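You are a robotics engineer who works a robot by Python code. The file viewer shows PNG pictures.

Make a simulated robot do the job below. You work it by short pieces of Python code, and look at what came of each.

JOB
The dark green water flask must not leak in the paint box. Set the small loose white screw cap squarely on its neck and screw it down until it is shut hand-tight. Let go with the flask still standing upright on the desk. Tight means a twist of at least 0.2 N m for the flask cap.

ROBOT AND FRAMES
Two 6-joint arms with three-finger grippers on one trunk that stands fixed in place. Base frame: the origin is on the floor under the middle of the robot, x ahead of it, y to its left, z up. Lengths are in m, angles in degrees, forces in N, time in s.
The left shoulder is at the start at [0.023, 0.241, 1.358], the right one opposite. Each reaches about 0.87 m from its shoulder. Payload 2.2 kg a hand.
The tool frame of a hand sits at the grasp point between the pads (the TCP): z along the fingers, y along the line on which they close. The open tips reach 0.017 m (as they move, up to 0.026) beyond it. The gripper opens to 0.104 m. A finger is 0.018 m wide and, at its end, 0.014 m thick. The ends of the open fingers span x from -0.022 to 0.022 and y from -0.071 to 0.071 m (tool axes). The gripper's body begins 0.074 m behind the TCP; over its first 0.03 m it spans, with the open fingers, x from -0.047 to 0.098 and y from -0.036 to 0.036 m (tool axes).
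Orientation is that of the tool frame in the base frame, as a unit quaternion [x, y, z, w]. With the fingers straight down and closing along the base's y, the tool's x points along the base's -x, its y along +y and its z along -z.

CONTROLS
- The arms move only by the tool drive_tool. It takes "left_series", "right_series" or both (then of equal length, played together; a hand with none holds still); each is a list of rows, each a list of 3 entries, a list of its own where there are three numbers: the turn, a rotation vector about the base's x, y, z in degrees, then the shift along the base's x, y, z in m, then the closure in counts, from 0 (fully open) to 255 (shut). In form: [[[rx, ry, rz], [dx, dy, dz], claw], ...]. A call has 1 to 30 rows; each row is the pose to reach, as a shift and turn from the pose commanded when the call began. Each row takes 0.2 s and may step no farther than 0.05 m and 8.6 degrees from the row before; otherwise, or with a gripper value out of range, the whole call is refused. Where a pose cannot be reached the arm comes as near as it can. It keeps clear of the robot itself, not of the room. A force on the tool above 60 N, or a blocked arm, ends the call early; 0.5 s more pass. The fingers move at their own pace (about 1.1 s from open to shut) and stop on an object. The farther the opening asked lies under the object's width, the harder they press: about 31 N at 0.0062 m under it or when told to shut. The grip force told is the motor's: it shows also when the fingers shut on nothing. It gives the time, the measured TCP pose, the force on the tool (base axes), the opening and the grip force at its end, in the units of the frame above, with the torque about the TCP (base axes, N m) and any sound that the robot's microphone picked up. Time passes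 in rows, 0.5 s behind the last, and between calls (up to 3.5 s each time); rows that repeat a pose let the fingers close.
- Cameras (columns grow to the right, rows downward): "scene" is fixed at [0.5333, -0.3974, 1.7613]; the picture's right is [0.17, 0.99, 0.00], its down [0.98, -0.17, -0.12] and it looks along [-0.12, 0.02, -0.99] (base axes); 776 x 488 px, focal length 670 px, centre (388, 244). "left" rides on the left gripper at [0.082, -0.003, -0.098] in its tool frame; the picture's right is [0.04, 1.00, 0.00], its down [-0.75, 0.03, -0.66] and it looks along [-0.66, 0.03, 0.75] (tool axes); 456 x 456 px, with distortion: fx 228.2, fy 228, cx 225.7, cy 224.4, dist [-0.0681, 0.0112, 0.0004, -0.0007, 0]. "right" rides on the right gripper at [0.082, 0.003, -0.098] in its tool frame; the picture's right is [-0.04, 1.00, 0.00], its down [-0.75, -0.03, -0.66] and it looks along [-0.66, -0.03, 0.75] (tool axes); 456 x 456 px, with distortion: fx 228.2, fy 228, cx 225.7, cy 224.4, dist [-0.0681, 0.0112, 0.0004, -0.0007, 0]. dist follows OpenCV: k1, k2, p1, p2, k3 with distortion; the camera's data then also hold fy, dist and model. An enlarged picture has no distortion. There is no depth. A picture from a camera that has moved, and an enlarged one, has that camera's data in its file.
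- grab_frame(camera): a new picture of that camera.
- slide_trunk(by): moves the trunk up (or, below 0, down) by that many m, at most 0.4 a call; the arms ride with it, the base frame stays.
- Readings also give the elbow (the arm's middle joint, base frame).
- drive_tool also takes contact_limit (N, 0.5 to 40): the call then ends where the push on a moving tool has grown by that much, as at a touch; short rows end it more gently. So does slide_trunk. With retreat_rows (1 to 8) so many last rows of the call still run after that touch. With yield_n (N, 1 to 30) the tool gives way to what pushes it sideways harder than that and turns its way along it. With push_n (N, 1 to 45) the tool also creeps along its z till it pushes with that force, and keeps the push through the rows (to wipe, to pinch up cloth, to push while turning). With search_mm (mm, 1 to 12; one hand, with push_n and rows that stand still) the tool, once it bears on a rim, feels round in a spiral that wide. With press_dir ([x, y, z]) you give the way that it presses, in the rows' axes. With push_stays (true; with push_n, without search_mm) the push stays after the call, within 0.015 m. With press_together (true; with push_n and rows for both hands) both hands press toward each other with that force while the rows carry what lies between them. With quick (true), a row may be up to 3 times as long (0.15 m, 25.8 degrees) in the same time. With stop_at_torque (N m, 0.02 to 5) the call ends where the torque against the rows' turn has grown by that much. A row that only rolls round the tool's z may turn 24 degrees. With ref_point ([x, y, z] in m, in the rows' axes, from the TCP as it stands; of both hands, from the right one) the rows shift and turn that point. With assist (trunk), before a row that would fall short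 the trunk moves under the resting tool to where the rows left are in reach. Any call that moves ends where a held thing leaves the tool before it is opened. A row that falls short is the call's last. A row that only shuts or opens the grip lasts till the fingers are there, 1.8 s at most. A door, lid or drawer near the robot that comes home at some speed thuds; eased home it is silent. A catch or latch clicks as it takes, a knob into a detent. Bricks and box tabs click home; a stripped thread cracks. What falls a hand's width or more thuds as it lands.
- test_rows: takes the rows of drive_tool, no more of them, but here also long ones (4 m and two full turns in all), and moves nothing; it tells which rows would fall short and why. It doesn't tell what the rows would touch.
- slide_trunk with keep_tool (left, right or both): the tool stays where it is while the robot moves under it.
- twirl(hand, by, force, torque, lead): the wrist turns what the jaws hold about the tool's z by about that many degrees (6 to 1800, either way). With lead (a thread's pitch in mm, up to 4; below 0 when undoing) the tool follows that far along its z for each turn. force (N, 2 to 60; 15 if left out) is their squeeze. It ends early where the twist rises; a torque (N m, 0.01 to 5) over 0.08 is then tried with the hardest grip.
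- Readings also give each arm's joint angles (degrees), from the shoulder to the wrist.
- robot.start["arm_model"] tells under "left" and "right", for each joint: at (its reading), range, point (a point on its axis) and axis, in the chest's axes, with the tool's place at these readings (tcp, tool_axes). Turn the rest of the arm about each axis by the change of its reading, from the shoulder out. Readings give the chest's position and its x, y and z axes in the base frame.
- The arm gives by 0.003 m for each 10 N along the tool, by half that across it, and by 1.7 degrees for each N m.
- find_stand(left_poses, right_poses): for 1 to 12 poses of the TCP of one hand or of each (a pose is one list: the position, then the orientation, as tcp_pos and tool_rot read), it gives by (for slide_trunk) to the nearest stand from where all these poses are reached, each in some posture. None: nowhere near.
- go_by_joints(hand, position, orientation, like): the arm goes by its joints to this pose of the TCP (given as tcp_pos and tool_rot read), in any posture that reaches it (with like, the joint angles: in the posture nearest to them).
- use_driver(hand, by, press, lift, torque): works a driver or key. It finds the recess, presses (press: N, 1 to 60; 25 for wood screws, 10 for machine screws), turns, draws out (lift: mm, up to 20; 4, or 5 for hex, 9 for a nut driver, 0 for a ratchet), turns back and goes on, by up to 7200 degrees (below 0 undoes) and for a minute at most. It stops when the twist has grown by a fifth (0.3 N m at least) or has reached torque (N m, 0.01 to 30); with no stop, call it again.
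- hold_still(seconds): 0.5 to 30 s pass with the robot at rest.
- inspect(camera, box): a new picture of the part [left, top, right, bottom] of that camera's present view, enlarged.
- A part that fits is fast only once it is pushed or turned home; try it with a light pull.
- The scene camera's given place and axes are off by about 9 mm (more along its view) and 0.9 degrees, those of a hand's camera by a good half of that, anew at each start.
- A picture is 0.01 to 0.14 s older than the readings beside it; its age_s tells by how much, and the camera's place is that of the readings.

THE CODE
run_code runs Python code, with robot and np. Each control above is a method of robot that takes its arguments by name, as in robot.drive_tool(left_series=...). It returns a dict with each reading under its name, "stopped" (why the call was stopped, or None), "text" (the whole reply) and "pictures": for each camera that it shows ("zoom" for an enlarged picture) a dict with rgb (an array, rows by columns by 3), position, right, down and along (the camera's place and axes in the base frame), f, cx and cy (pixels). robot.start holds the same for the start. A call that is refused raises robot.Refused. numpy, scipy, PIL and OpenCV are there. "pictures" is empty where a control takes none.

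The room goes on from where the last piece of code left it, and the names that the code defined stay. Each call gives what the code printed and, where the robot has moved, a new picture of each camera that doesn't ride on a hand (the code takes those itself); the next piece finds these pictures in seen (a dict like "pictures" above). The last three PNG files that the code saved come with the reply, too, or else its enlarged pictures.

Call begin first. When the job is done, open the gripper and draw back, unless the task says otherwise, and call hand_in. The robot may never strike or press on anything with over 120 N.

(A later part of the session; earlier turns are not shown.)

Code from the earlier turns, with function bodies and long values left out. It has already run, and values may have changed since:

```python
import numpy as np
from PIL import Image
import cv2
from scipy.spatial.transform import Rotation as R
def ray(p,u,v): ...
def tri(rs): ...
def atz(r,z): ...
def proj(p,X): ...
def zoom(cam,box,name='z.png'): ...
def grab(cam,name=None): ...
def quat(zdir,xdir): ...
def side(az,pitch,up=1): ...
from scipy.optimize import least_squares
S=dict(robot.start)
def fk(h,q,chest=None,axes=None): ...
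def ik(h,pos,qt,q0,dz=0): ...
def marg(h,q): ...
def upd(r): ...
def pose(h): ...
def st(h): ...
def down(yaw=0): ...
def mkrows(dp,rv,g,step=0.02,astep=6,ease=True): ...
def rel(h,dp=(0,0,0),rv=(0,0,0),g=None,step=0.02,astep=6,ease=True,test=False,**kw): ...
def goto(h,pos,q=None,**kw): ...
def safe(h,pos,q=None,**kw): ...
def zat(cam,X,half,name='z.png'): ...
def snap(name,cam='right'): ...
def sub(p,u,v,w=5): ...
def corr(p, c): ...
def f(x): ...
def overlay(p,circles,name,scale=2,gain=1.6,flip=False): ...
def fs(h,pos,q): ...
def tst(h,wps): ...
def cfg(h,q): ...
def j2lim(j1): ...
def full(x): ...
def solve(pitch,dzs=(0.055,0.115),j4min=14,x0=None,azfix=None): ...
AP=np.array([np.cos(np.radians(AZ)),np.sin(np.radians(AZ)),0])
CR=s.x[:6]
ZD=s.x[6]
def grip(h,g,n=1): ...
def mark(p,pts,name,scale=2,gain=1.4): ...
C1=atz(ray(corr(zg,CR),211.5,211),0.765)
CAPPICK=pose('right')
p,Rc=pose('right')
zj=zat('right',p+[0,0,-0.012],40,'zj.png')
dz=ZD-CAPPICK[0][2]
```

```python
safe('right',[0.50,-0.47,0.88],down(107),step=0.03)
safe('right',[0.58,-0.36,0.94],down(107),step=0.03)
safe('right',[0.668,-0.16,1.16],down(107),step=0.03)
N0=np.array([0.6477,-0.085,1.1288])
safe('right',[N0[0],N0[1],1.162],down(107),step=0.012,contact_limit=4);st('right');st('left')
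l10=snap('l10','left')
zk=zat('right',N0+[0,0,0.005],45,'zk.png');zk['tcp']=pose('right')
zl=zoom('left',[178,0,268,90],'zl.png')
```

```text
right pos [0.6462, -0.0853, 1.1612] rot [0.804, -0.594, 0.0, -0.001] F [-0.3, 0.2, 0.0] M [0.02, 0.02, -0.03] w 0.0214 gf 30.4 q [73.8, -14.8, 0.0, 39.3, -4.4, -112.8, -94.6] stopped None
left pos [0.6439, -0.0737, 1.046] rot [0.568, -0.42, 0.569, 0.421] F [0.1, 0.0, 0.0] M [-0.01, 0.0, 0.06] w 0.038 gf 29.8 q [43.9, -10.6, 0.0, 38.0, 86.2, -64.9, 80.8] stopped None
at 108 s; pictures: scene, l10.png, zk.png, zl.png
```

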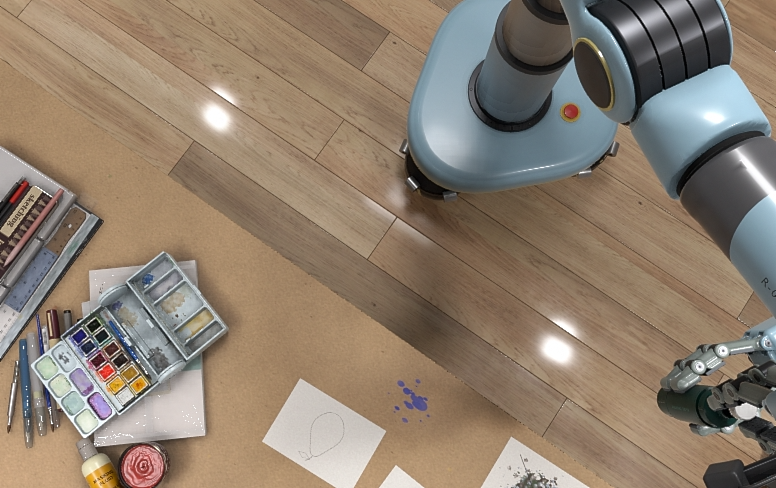

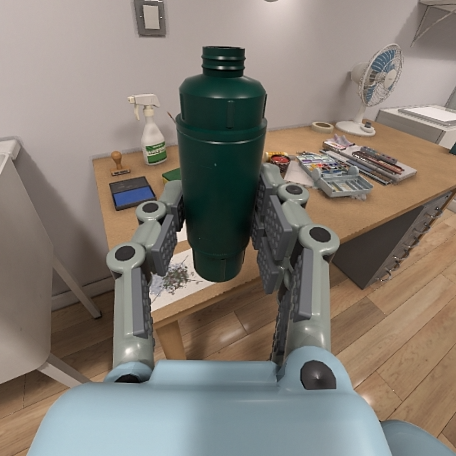

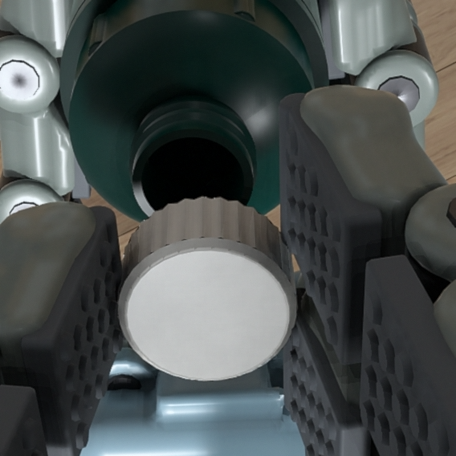

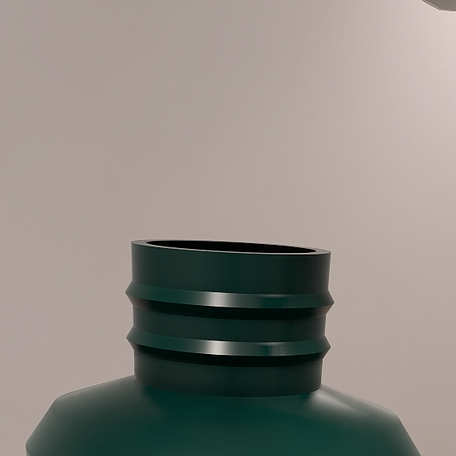

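```python
zk2=zoom('right',[180,120,270,210],'zk2.png');zk2['tcp']=pose('right')
ck=corr(zk,CR)
N1=atz(ray(ck,195,181),1.1288);print(N1)
p,Rc=pose('right')
capc=atz(ray(ck,207.5,313),p[2]+dz+0.008);print(capc,p)
prof2=[(0,0.008),(-0.0150,0.0175),(-0.0274,0.020),(-0.0974,0.020)]
overlay(ck,[(N1+[0,0,z],r) for z,r in prof2]+[(capc,0.0107),(capc-[0,0,0.008],0.0107)],'o1.png',gain=2.0,flip=True)
overlay(corr(zk2,CR),[(N1+[0,0,z],r) for z,r in prof2],'o2.png',gain=2.0,flip=True)
```

```text
[ 0.6497 -0.0877  1.1288]
[ 0.6467 -0.0826  1.1498] [ 0.6462 -0.0853  1.1612]
at 108 s; pictures: zk2.png, o1.png, o2.png
```

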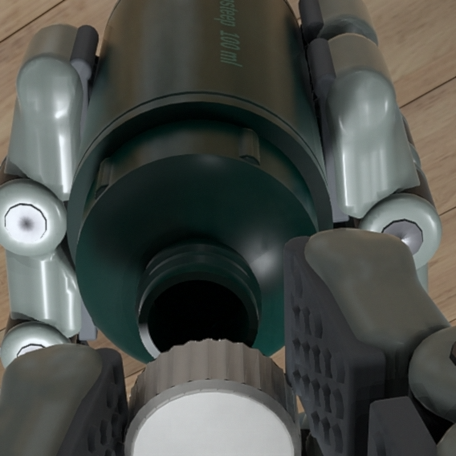

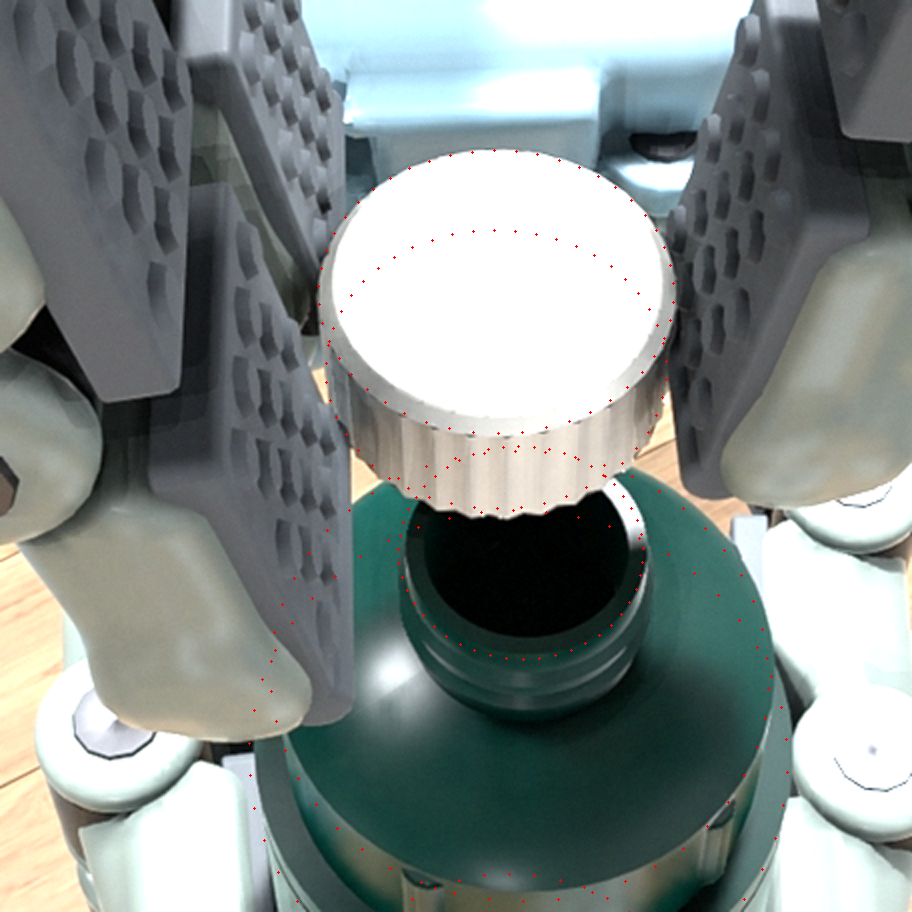

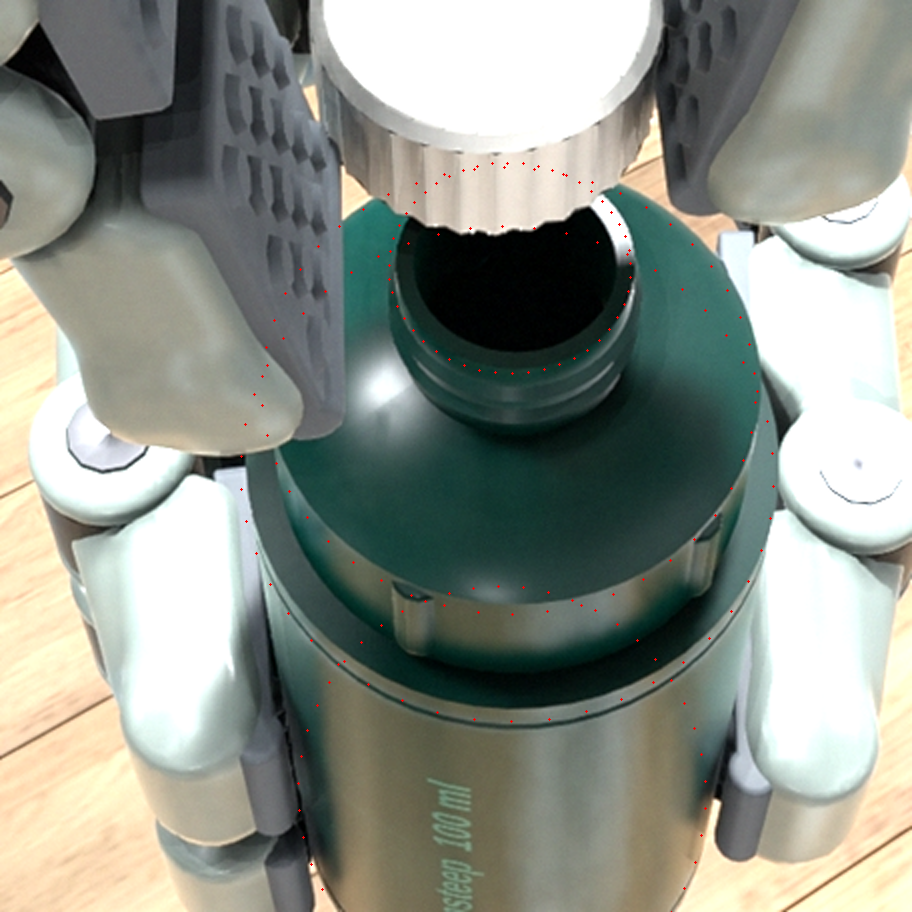

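```python
def ncoord(p,u,v): 
    return ((u-p['cx'])/p['f'],(v-p['cy'])/p['f'])
print(ncoord(zj,205,221),ncoord(zk,207.5,313))
for z_ in (zj,zk,zk2): print({k:v for k,v in z_.items() if k not in('rgb','tcp')},z_['tcp'][1].inv().apply(z_['position']-z_['tcp'][0]), z_['tcp'][1].inv().apply(z_['along']))
upd(robot.hold_still(seconds=0.5));st('right');st('left')
p,Rc=pose('right')
zj2=zat('right',p+[0,0,-0.012],40,'zj2.png');zj2['tcp']=pose('right')
print({k:v for k,v in zj2.items() if k not in('rgb','tcp')})
Image.fromarray(np.hstack([zj['rgb'],zj2['rgb']])).save('o1.png')
```

```text
(-0.01632621479418136, -0.06909625502940267) (-0.0162573201643213, -0.06520409055152523)
{'position': array([ 0.4865, -0.5918,  0.9148]), 'right': array([-0.969 , -0.2469, -0.0085]), 'down': array([-0.1922,  0.7315,  0.6542]), 'along': array([-0.1552,  0.6356, -0.7563]), 'f': 1292.4, 'cx': 226.1, 'cy': 310.3, 'age_s': 0.039} [ 0.0833  0.0036 -0.0972] [-0.6553 -0.0275  0.7549]
{'position': array([ 0.6688, -0.1651,  1.2596]), 'right': array([-0.9667, -0.2557, -0.0024]), 'down': array([-0.1939,  0.7268,  0.6589]), 'along': array([-0.1668,  0.6375, -0.7523]), 'f': 1144.1, 'cx': 226.1, 'cy': 387.6, 'age_s': 0.042} [ 0.0828  0.0017 -0.0985] [-0.6575 -0.0266  0.7531]
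{'position': array([ 0.6688, -0.1651,  1.2596]), 'right': array([-0.9667, -0.2557, -0.0024]), 'down': array([-0.1939,  0.7268,  0.6589]), 'along': array([-0.1668,  0.6375, -0.7523]), 'f': 1132.7, 'cx': 231.3, 'cy': 527.7, 'age_s': 0.042} [ 0.0828  0.0017 -0.0985] [-0.6575 -0.0266  0.7531]
right pos [0.6462, -0.0854, 1.1611] rot [0.804, -0.594, 0.0, -0.001] F [0.8, 0.2, 0.0] M [0.02, 0.04, -0.02] w 0.0214 gf 29.7 q [73.8, -14.8, 0.0, 39.4, -4.4, -112.8, -94.6] stopped None
left pos [0.6438, -0.0737, 1.046] rot [0.568, -0.42, 0.57, 0.42] F [0.1, -0.8, 0.5] M [0.02, 0.03, -0.02] w 0.038 gf 29.6 q [43.9, -10.6, 0.0, 38.0, 86.2, -64.9, 80.8] stopped None
{'position': array([ 0.6688, -0.1652,  1.2595]), 'right': array([-0.9667, -0.2556, -0.0024]), 'down': array([-0.1938,  0.7266,  0.6593]), 'along': array([-0.1667,  0.6378, -0.752 ]), 'f': 1290.8, 'cx': 208.7, 'cy': 327.5, 'age_s': 0.016}
at 108 s; pictures: scene, zj2.png, o1.png
```

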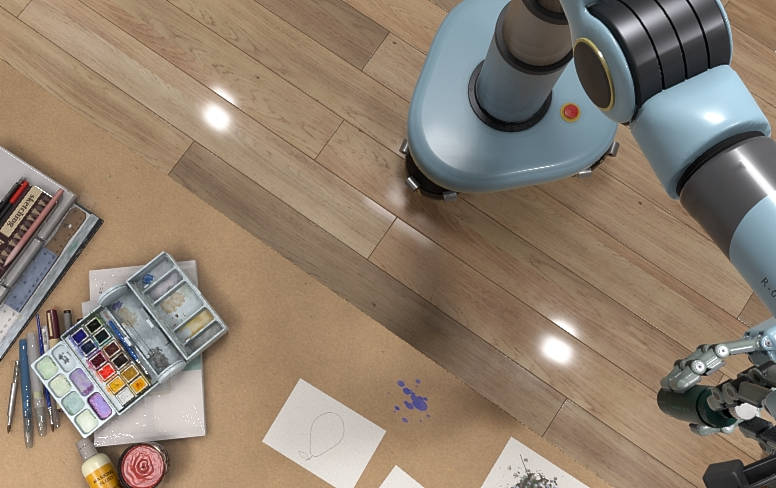

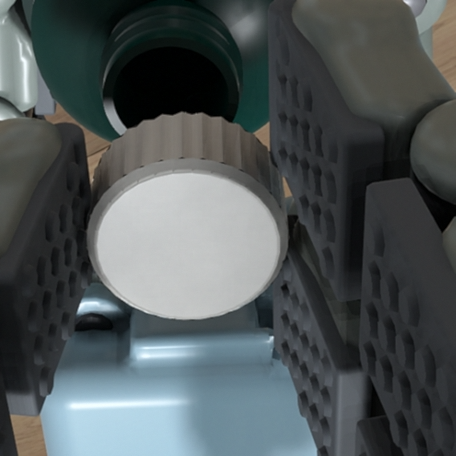

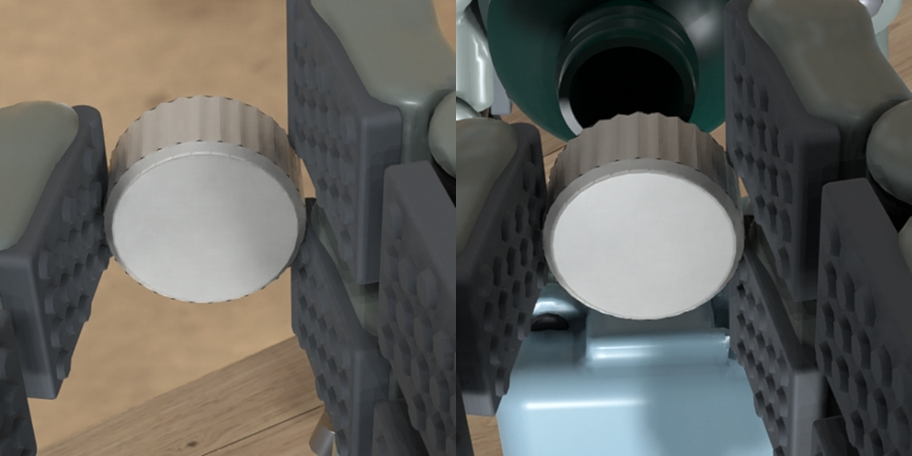

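```python
def circfit(p,pts,r=None,z=None,x0=None):
    # horizontal circle through picked edge pixels; either r or z known
    rs=[ray(p,u,v) for u,v in pts]
    def g(x):
        zz=z if z is not None else x[2]; rr=r if r is not None else x[2]
        return [np.linalg.norm(atz(q,zz)[:2]-x[:2])-rr for q in rs]
    s=least_squares(g,x0);return s.x,np.abs(s.fun).max()
big=cv2.resize(np.clip(zk['rgb']*2.2,0,255).astype(np.uint8)[80:260,100:290],None,fx=5,fy=5,interpolation=cv2.INTER_CUBIC)
Image.fromarray(big).save('o1.png')
big=cv2.resize(zk['rgb'][190:390,108:308],None,fx=5,fy=5,interpolation=cv2.INTER_CUBIC)
Image.fromarray(big).save('o2.png')
```

```text
at 108 s; pictures: o1.png, o2.png
```

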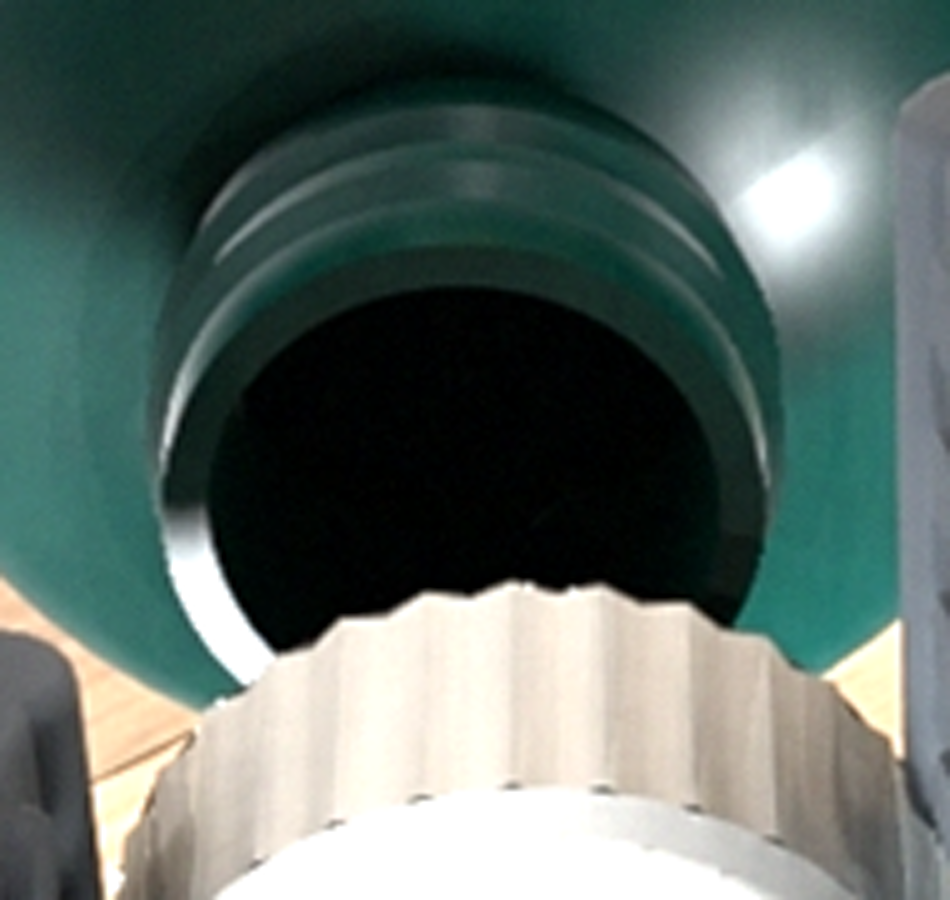

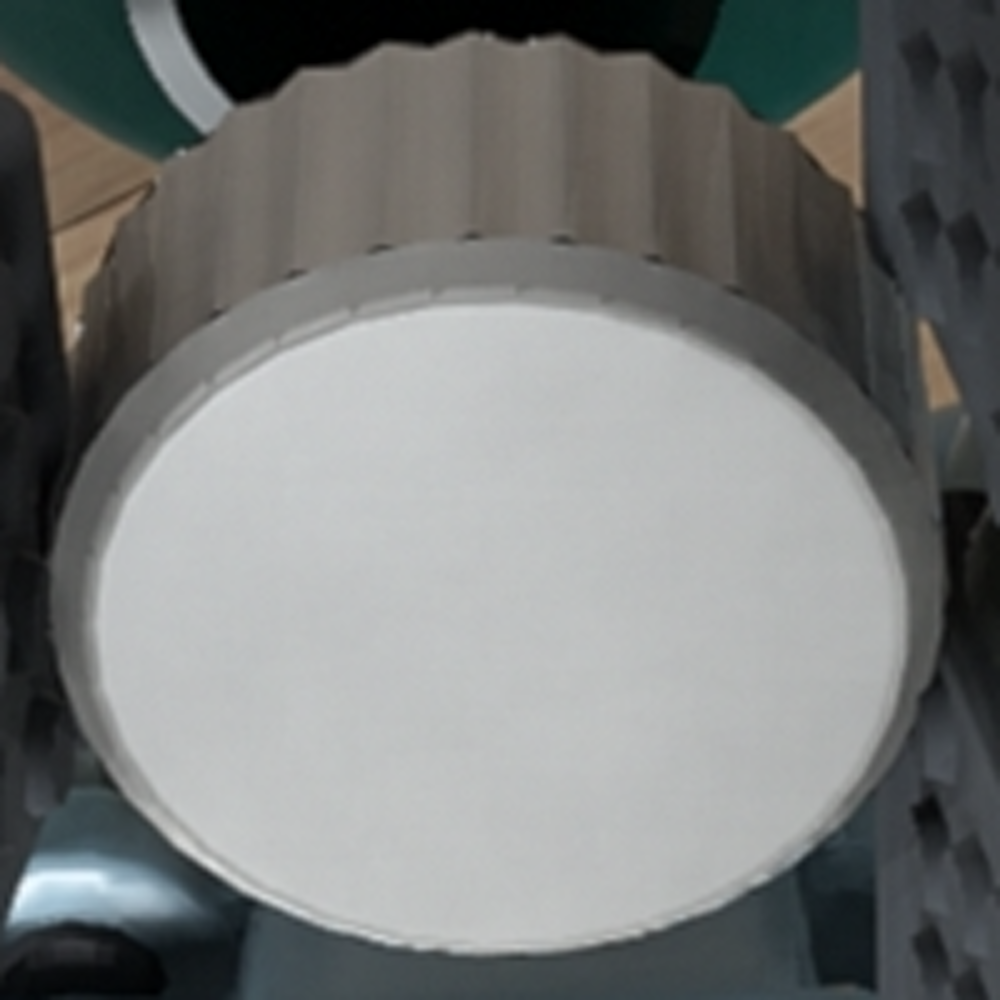

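```python
cv=lambda pts,ox,oy,s=5:[((u+.5)/s-.5+ox,(v+.5)/s-.5+oy) for u,v in pts]
nin=cv([(462,286),(208,510),(718,505),(275,652),(300,338),(640,352)],100,80)
nout=cv([(462,245),(162,510),(767,510),(243,688),(735,625)],100,80)
cch=cv([(470,237),(378,247),(563,239),(292,274),(652,260),(215,314),(735,289),(50,590),(945,580)],108,190)
cbot=cv([(480,33),(385,42),(565,35),(300,68),(650,55),(728,88),(232,107)],108,190)
p,Rc=zk['tcp']
print('neck in',circfit(ck,nin,z=1.1288,x0=[.65,-.087,.007]))
print('neck out',circfit(ck,nout,z=1.1288,x0=[.65,-.087,.008]))
print('cap chamfer',circfit(ck,cch,z=p[2]+dz+0.0075,x0=[.65,-.087,.01]))
xb=circfit(ck,cch,z=p[2]+dz+0.0075,x0=[.65,-.087,.01])[0]
print('cap bottom',circfit(ck,cbot,r=xb[2],x0=[.65,-.087,1.142]))
print(p)
```

```text
neck in (array([ 0.65  , -0.0874,  0.0067]), np.float64(4.36966935257431e-05))
neck out (array([ 0.6499, -0.0873,  0.0079]), np.float64(3.406281967362722e-05))
cap chamfer (array([ 0.6467, -0.0824,  0.0108]), np.float64(6.225660847921852e-05))
cap bottom (array([ 0.6466, -0.082 ,  1.1398]), np.float64(5.354226312907426e-05))
[ 0.6462 -0.0853  1.1612]
at 108 s; pictures: none, as the robot has not moved
```

```python
rel('right',[0.0028,-0.0035,-0.009],step=0.003,contact_limit=3);upd(robot.hold_still(seconds=0.5));st('right')
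zm=zoom('right',[180,140,270,230],'zm.png');zm['tcp']=pose('right')
zn=zoom('left',[178,0,268,90],'zn.png')
Image.fromarray(cv2.resize(np.clip(zm['rgb']*1.8,0,255).astype(np.uint8),None,fx=2,fy=2,interpolation=cv2.INTER_CUBIC)).save('zm.png')
Image.fromarray(cv2.resize(np.clip(zn['rgb']*1.3,0,255).astype(np.uint8),None,fx=2,fy=2,interpolation=cv2.INTER_CUBIC)).save('zn.png')
```

```text
right pos [0.6501, -0.0892, 1.1534] rot [0.804, -0.594, 0.0, -0.001] F [0.4, -0.4, -0.6] M [0.03, 0.01, -0.02] w 0.0214 gf 30.2 q [73.7, -14.3, 0.0, 38.0, -4.2, -111.4, -94.9] stopped None
at 111 s; pictures: scene, zm.png, zn.png
```

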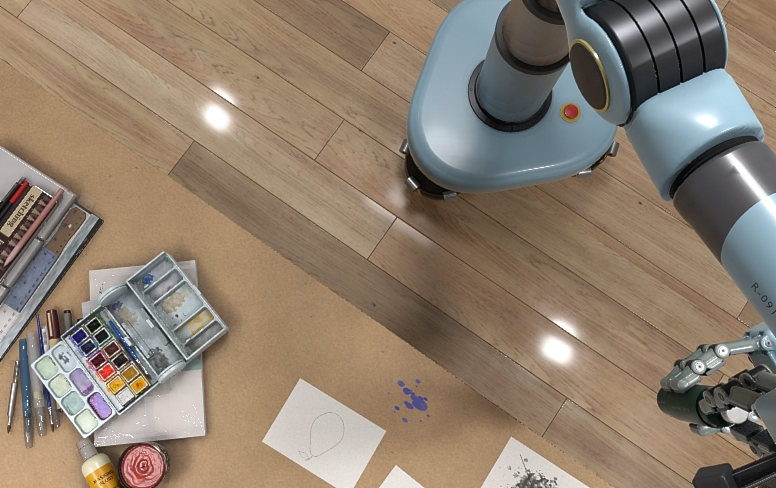

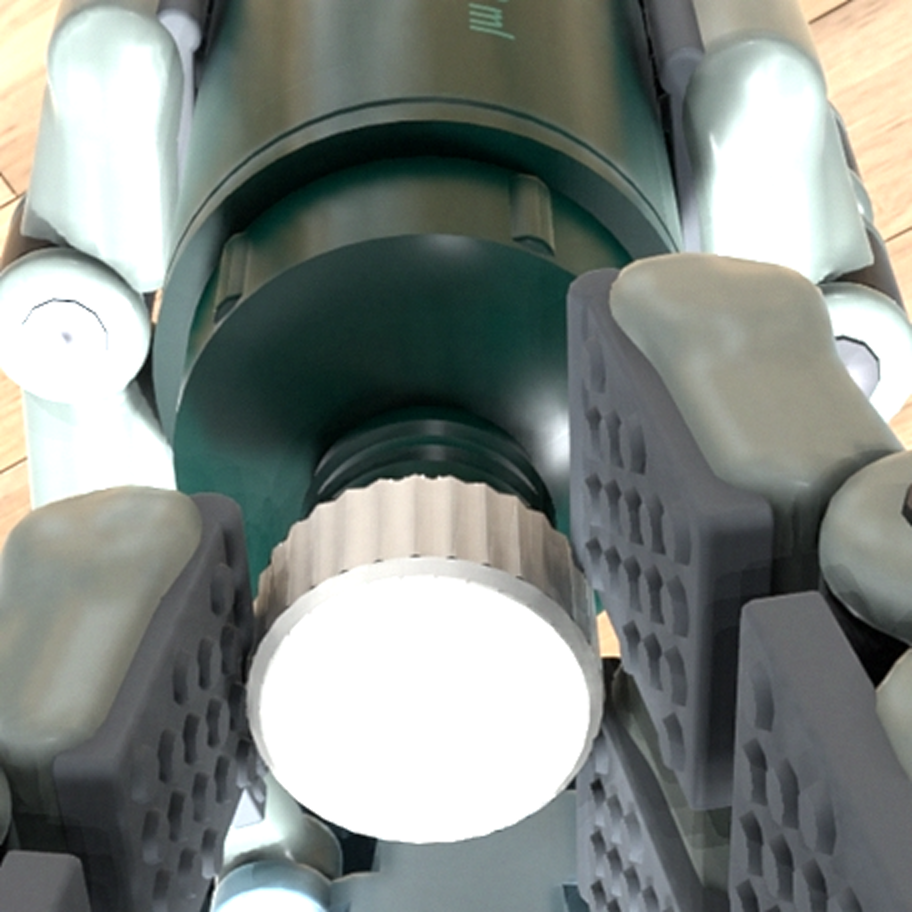

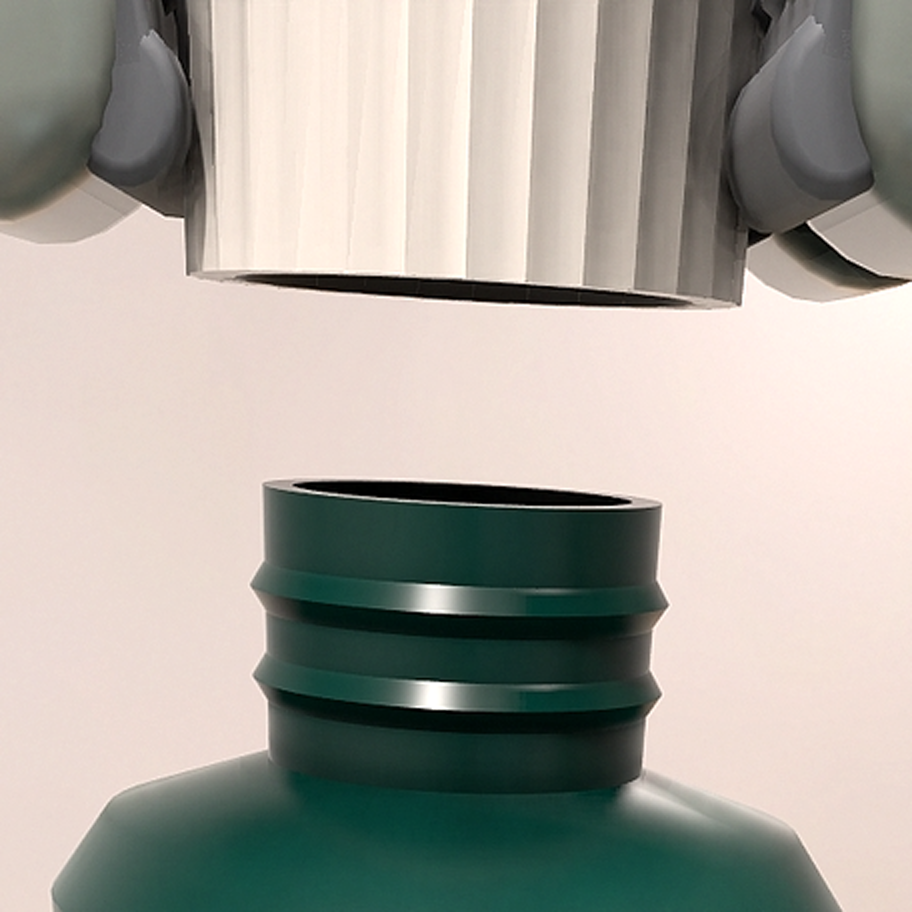

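```python
pl,Rl=pose('left')
def onplane(p,u,v,d=0.0):
    o,dd=ray(p,(u+.5)/2-.5,(v+.5)/2-.5);n=AP;P0=N1+d*AP
    return o+dd*((P0-o)@n)/(dd@n)
A,B=onplane(zn,187,273),onplane(zn,742,306);C_,D=onplane(zn,263,484),onplane(zn,662,504)
print('cap w',np.linalg.norm(A-B),'neck w',np.linalg.norm(C_-D),'delta',(A+B-C_-D)/2,'tilts',np.degrees((B-A)[2]/np.linalg.norm(A-B)),np.degrees((D-C_)[2]/np.linalg.norm(C_-D)))
print('neck len',(C_+D-onplane(zn,270,755)-onplane(zn,641,772))/2)
gap=((A+B-C_-D)/2)[2]
cm=corr(zm,CR);p,Rc=zm['tcp']
cv2x=lambda pts:[((u+.5)/2-.5,(v+.5)/2-.5) for u,v in pts]
zcb=p[2]+dz
xb,e=circfit(cm,cv2x([(419,475),(381,477),(451,476),(346,488),(485,484),(318,504),(516,496)]),r=0.0106,x0=[.65,-.087,1.134]);print('cap bottom',xb,e)
xc,e=circfit(cm,cv2x([(417,556),(379,561),(452,557),(488,564),(346,572),(248,695),(604,690)]),r=0.0106,x0=[.65,-.087,1.144]);print('cap chamfer',xc,e)
# shoulder ring in zk2 (neck top at 1.1288) and in zm
c2=corr(zk2,CR)
fl=lambda pts:cv2x([(911-u,911-v) for u,v in pts])
xs,e=circfit(c2,fl([(520,603),(400,577),(640,580),(718,512),(283,440),(760,385),(330,525)]),z=1.1288-0.0145,x0=[.65,-.087,.0177]);print('ring zk2',xs,e)
xs2,e=circfit(cm,cv2x([(440,234),(330,255),(550,258),(215,333),(174,450),(600,280)]),z=xc[2]-0.0095-gap-0.0145,x0=[.65,-.087,.0177]);print('ring zm',xs2,e)
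```

```text
cap w 0.022832457011154727 neck w 0.017252036901313415 delta [0.0001 0.     0.0065] tilts -0.23796872350765094 0.0481662675079974
neck len [0.     0.     0.0097]
cap bottom [ 0.6499 -0.0889  1.134 ] 7.773563897437406e-05
cap chamfer [ 0.6494 -0.0879  1.1408] 5.3068861526067365e-05
ring zk2 [ 0.6503 -0.0875  0.0172] 0.0001828546015405358
ring zm [ 0.6478 -0.0848  0.0186] 0.00020331678361806133
at 111 s; pictures: none, as the robot has not moved
```

```python
rel('right',rv=[0,0,63],astep=7,contact_limit=4);upd(robot.hold_still(seconds=0.5));st('right')
def both():
    global zm,zn
    zm=zoom('right',[180,140,270,230],'zm.png');zm['tcp']=pose('right')
    zn=zoom('left',[178,0,268,90],'zn.png')
    Image.fromarray(cv2.resize(np.clip(zm['rgb']*1.6,0,255).astype(np.uint8),None,fx=2,fy=2,interpolation=cv2.INTER_CUBIC)).save('zm.png')
    Image.fromarray(cv2.resize(np.clip(zn['rgb']*1.3,0,255).astype(np.uint8),None,fx=2,fy=2,interpolation=cv2.INTER_CUBIC)).save('zn.png')
both()
```

```text
right pos [0.6505, -0.0891, 1.1541] rot [0.996, -0.089, -0.002, 0.003] F [-0.4, 0.0, 0.4] M [-0.01, 0.01, 0.0] w 0.0214 gf 30.1 q [74.4, -14.4, 0.0, 36.6, -4.6, -111.1, -157.7] stopped None
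at 114 s; pictures: scene, zm.png, zn.png
```

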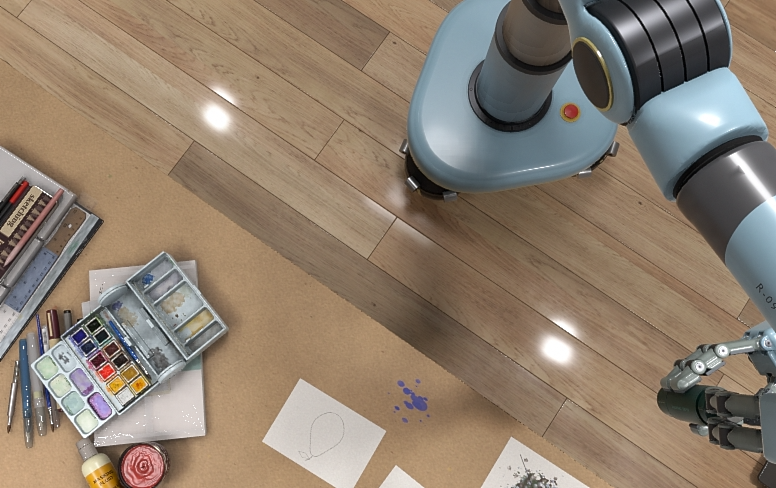

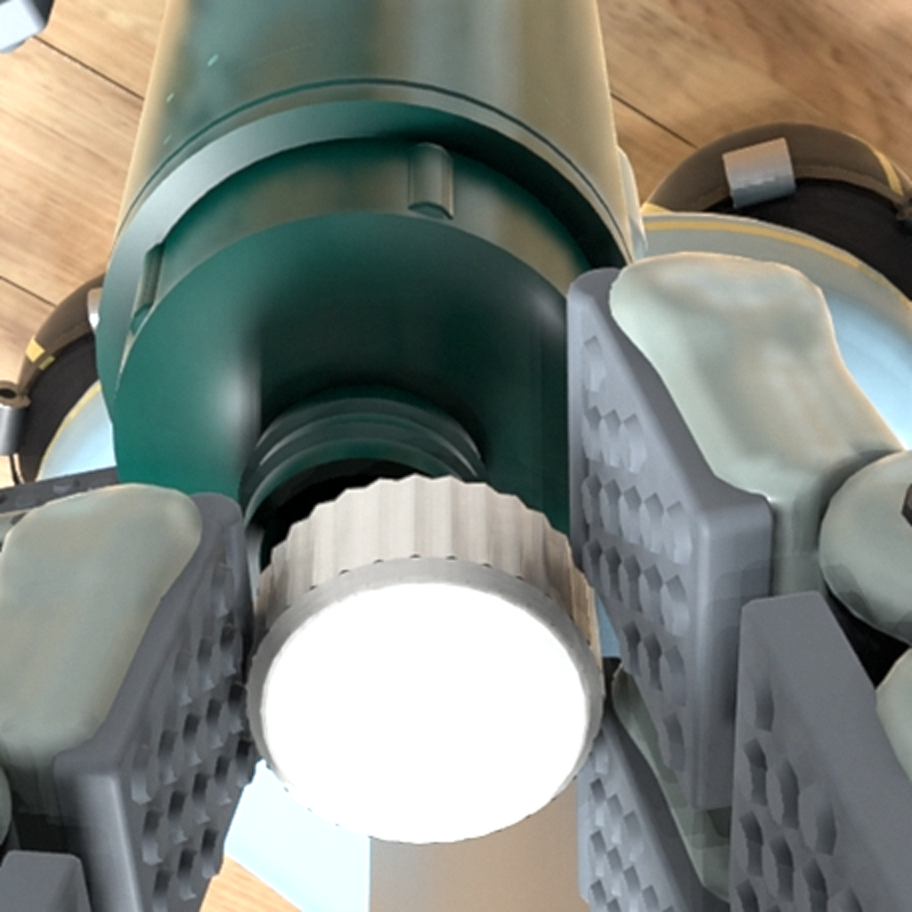

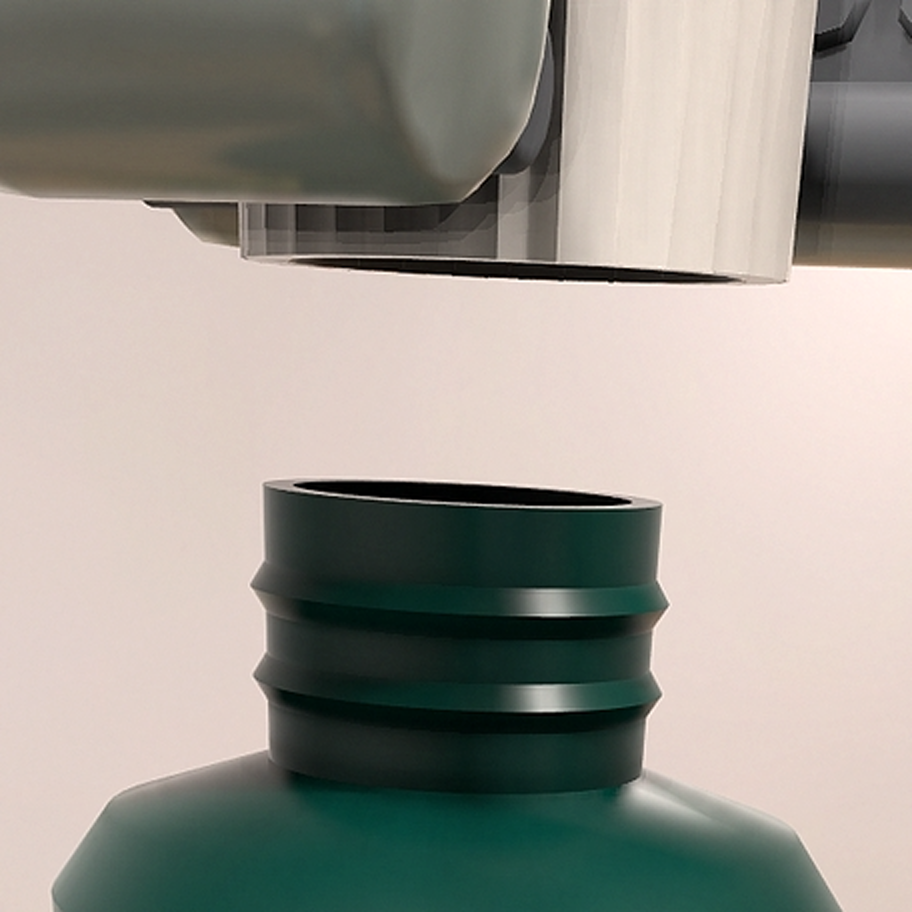

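```python
rec=[]
def shot():
    upd(robot.hold_still(seconds=0.5))
    a=zoom('left',[178,0,268,90],'zn.png');b=zoom('right',[180,140,270,230],'zm.png')
    p,Rc=pose('right');x=Rc.apply([1,0,0]);yaw=np.degrees(np.arctan2(-x[1],-x[0]))
    rec.append((yaw,p,a,b));print(round(yaw,1),p,Rc.apply([0,0,1]),S['right_joint angles'])
shot()
for i in range(5):
    rel('right',rv=[0,0,-60],astep=8,contact_limit=4);shot()
Image.fromarray(np.vstack([np.hstack([r[2]['rgb'][:300] for r in rec[j:j+3]]) for j in (0,3)])).save('o1.png')
Image.fromarray(np.clip(np.vstack([np.hstack([r[3]['rgb'] for r in rec[j:j+3]]) for j in (0,3)])*1.6,0,255).astype(np.uint8)).save('o2.png')
```

```text
169.8 [ 0.6504 -0.0891  1.1541] [-0.0045 -0.0056 -1.    ] [74.4, -14.4, 0.0, 36.6, -4.6, -111.1, -157.7]
110.0 [ 0.6501 -0.0887  1.1536] [-0.0039 -0.0021 -1.    ] [74.3, -14.4, 0.0, 36.8, -4.4, -111.2, -97.7]
49.9 [ 0.6502 -0.0893  1.154 ] [-0.0027  0.001  -1.    ] [74.1, -14.3, 0.0, 37.4, -4.2, -111.3, -37.8]
-10.2 [ 0.6499 -0.0887  1.1534] [-0.0018  0.0022 -1.    ] [74.0, -14.3, 0.0, 37.5, -4.3, -111.3, 22.4]
-70.0 [ 0.6508 -0.0888  1.1534] [ 0.0033 -0.0023 -1.    ] [73.9, -14.4, 0.0, 37.5, -4.7, -111.1, 82.2]
-130.0 [ 0.6508 -0.0904  1.1524] [ 0.0035 -0.0028 -1.    ] [73.7, -14.4, 0.0, 37.9, -4.7, -111.2, 142.1]
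at 132 s; pictures: scene, zm.png, o1.png, o2.png
```

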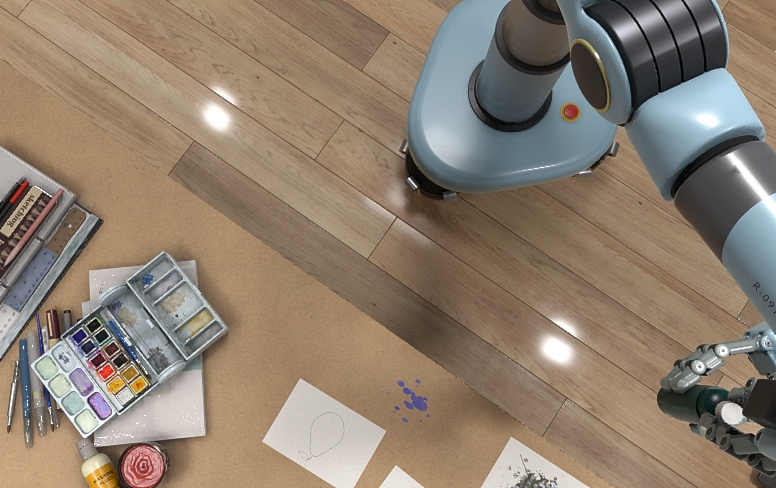

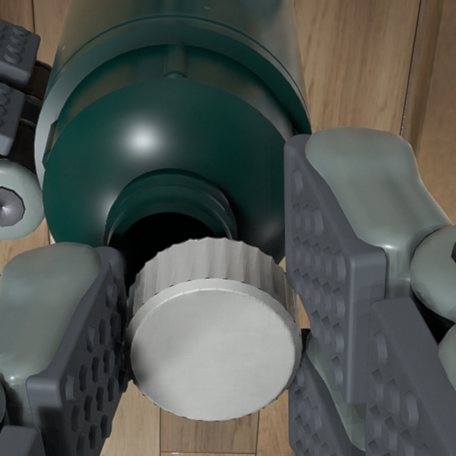

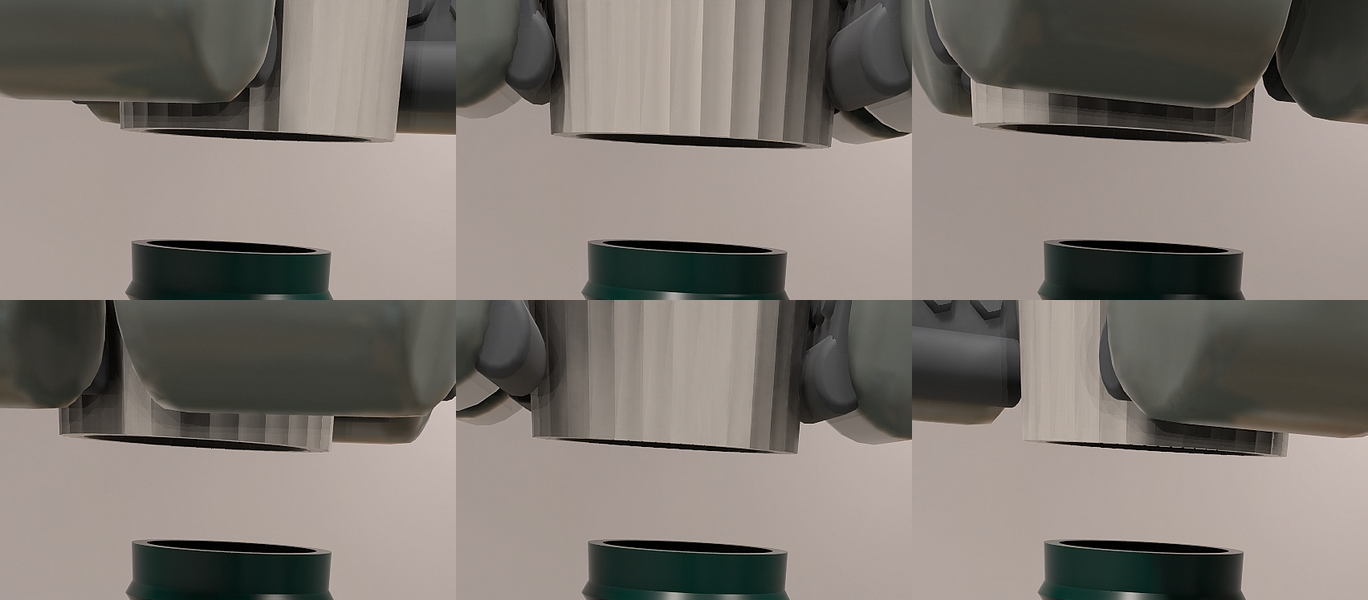

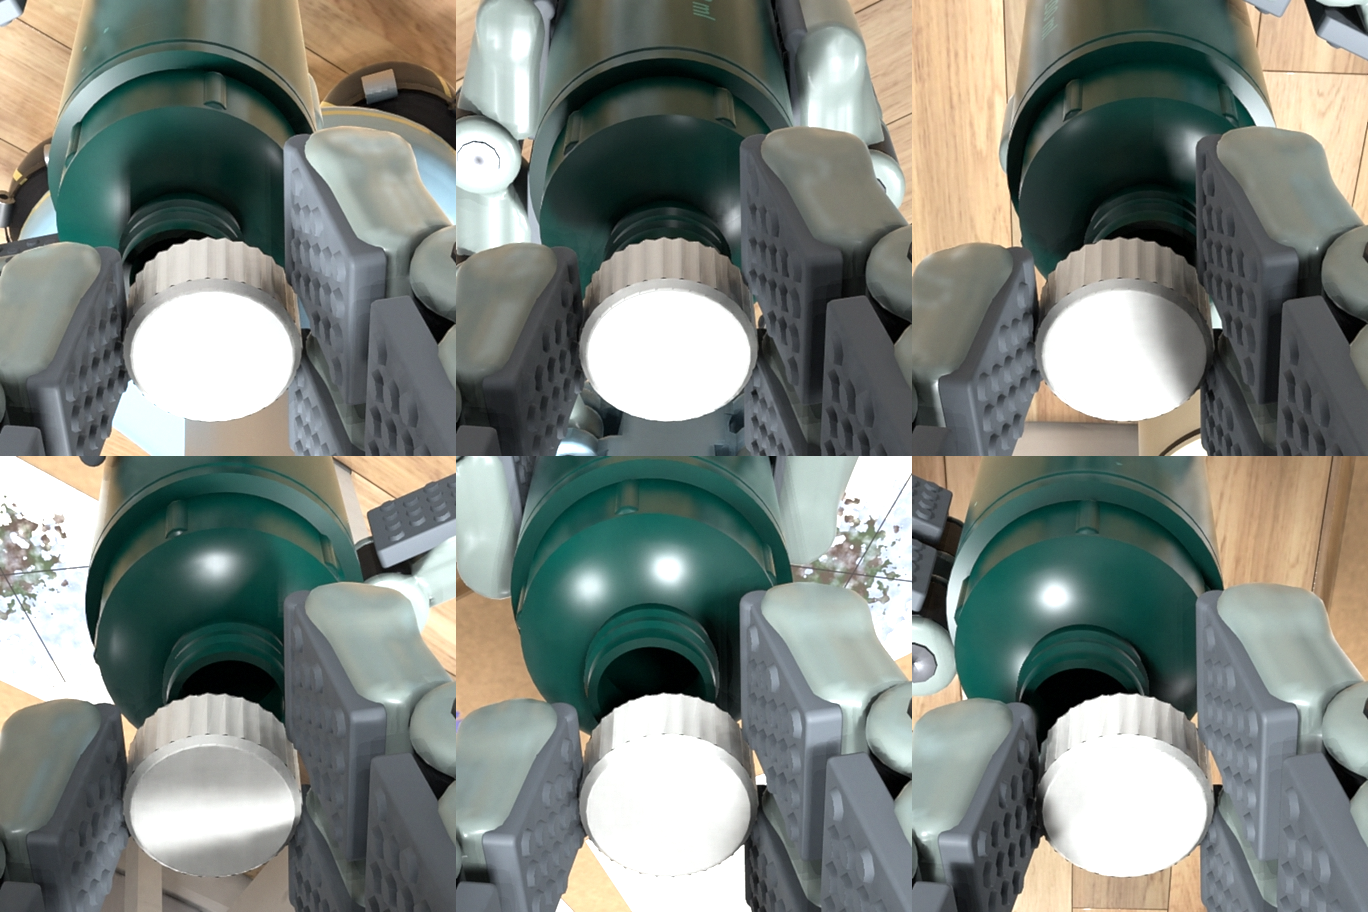

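```python
yaws=np.array([r[0] for r in rec])
uL=np.array([257.5,235.5,200,195,209.5,243]);uR=np.array([181,211,235,225,195,170.])
yl=np.array([-0.956,-0.292])
def ax(y):
    M=R.from_quat(down(y)).as_matrix();return M[:2,0],M[:2,1]
def g(x):
    e,d=x[:2],x[2:4];r=[]
    for y,a,b in zip(yaws,uL,uR):
        X,Y=ax(y);c=X*e[0]+Y*e[1]
        r+=[(c-d)@yl-(a-234)*0.079,(d-c)@Y-(b-213)*0.134]
    return r
s_=least_squares(g,np.zeros(4));print(s_.x,np.round(s_.fun,2))
ECC=s_.x[:2]/1000;axis=np.mean([r[1] for r in rec],0);NECK=axis[:2]+s_.x[2:]/1000;print(axis,NECK)
```

```text
[-2.4523  1.1805 -2.1924  3.674 ] [-0.16 -0.12  0.16 -0.11  0.25 -0.09 -0.66  0.44 -0.39  0.42 -0.32  0.54]
[ 0.6504 -0.0892  1.1535] [ 0.6482 -0.0855]
at 132 s; pictures: none, as the robot has not moved
```

```python
rel('right',rv=[0,0,150],astep=8,contact_limit=4);rel('right',rv=[0,0,145],astep=8,contact_limit=4)
def yawof():
    x=pose('right')[1].apply([1,0,0]);return np.degrees(np.arctan2(-x[1],-x[0]))
y=yawof();X,Y=ax(y);T=NECK-X*ECC[0]-Y*ECC[1];print(y,T)
rel('right',[T[0]-axis[0],T[1]-axis[1],-0.003],step=0.002,contact_limit=3);upd(robot.hold_still(seconds=0.5));st('right')
both()
```

```text
164.59824732129258 [ 0.6509 -0.085 ]
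right pos [0.6492, -0.0847, 1.1501] rot [0.991, -0.135, -0.002, 0.002] F [-0.5, -0.6, -0.8] M [-0.02, -0.02, 0.01] w 0.0214 gf 30.2 q [74.6, -14.7, 0.0, 35.5, -4.4, -110.2, -152.0] stopped None
at 146 s; pictures: scene, zm.png, zn.png
```

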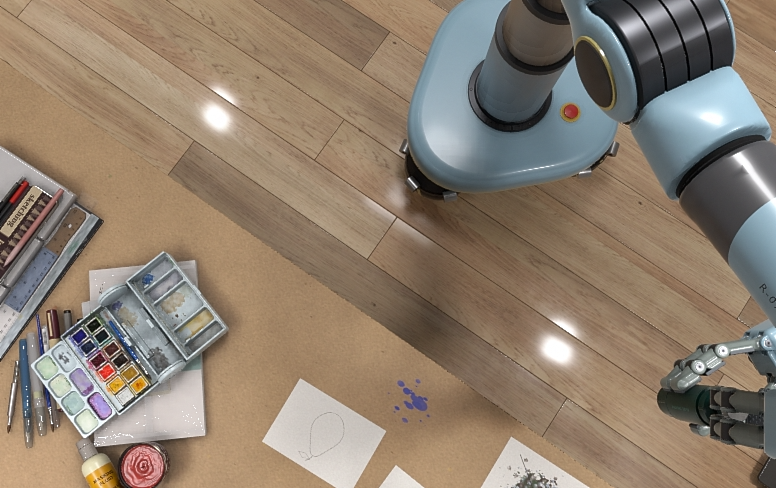

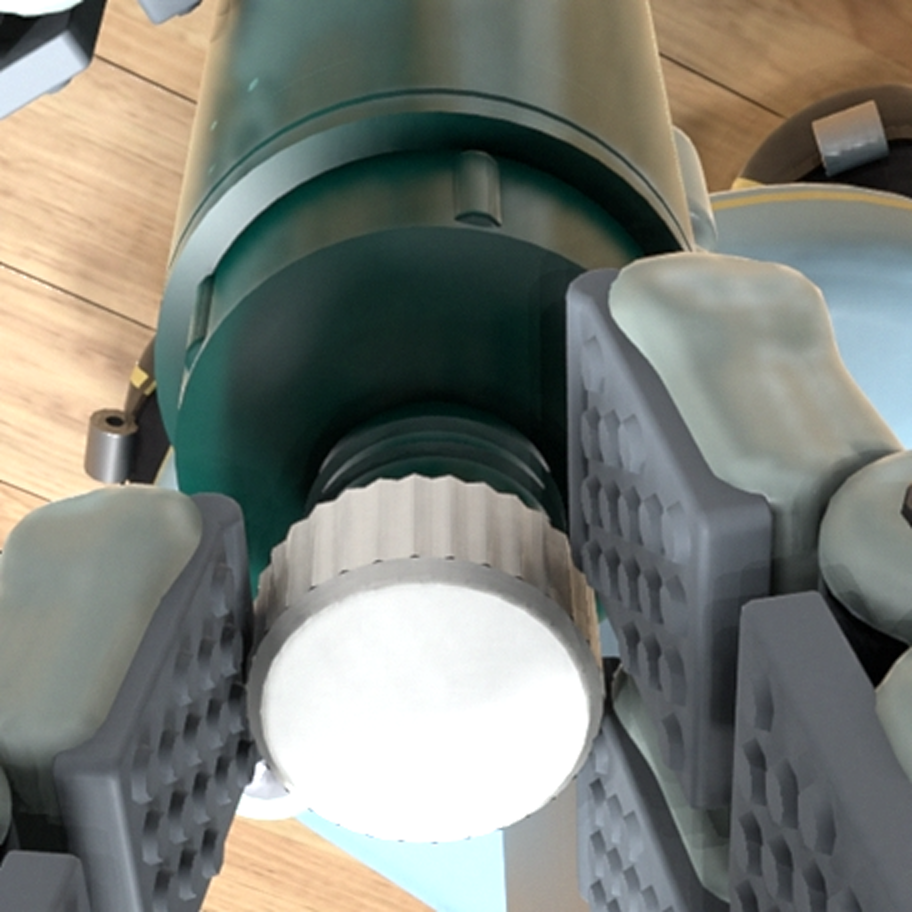

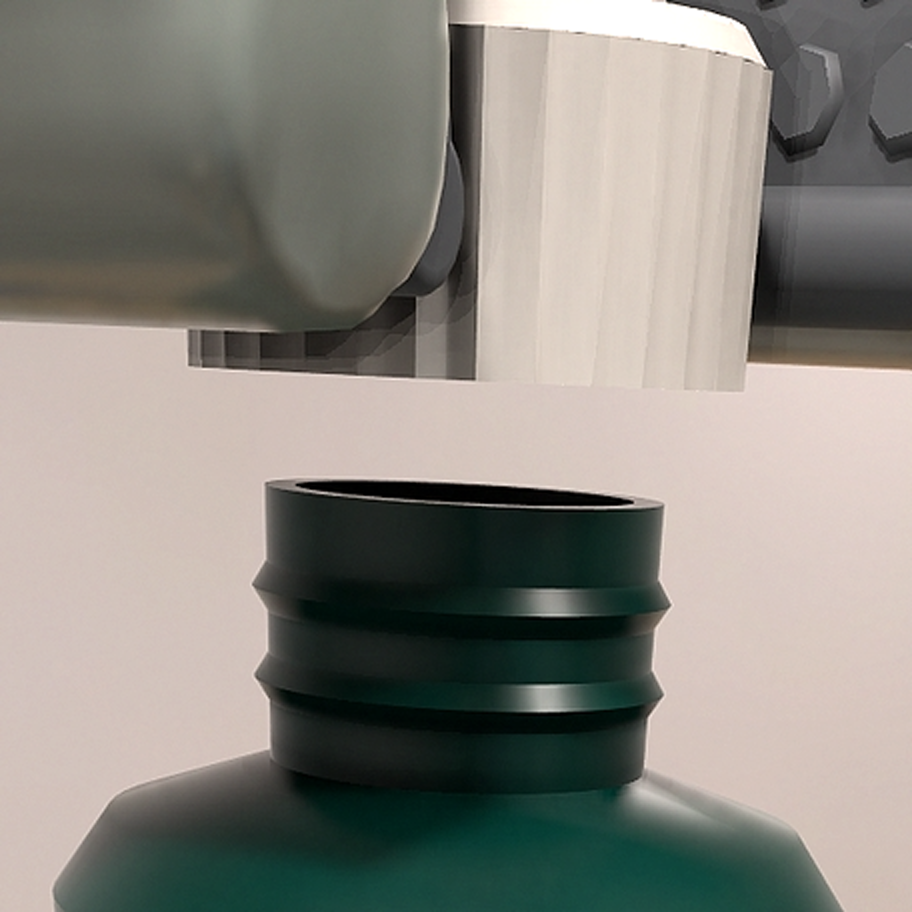

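```python
r=rel('right',0.0004*AP+np.array([0,0,-0.014]),step=0.0006,ease=False,contact_limit=4);st('right');st('left');print(r['text'].split('\n')[-2:])
both()
```

```text
STOPPED stopped in row 14 (right hand): the force on the tool changed by as much as was asked; the commanded pose now lies on the row's line, as far along as the tool got
right pos [0.6509, -0.0827, 1.147] rot [0.991, -0.135, -0.002, 0.002] F [-0.2, 0.0, 1.2] M [-0.03, 0.02, 0.01] w 0.0214 gf 29.2 q [74.3, -14.7, 0.0, 35.5, -4.5, -109.8, -152.0] stopped stopped in row 14 (right hand): the force on the tool changed by as much as was asked; the commanded pose now lies on the row's line, as far along as the tool got
left pos [0.6434, -0.0738, 1.0453] rot [0.568, -0.421, 0.569, 0.421] F [-0.4, -0.7, 0.6] M [0.0, 0.03, 0.03] w 0.038 gf 30.1 q [43.8, -10.6, 0.0, 38.0, 86.2, -64.9, 80.8] stopped stopped in row 14 (right hand): the force on the tool changed by as much as was asked; the commanded pose now lies on the row's line, as far along as the tool got
['chest axes: [[0.9999, 0.0, -0.0126], [0.0, 1.0, 0.0], [0.0126, 0.0, 0.9999]]', "stopped in row 14 (right hand): the force on the tool changed by as much as was asked; the commanded pose now lies on the row's line, as far along as the tool got"]
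at 149 s; pictures: scene, zm.png, zn.png
```

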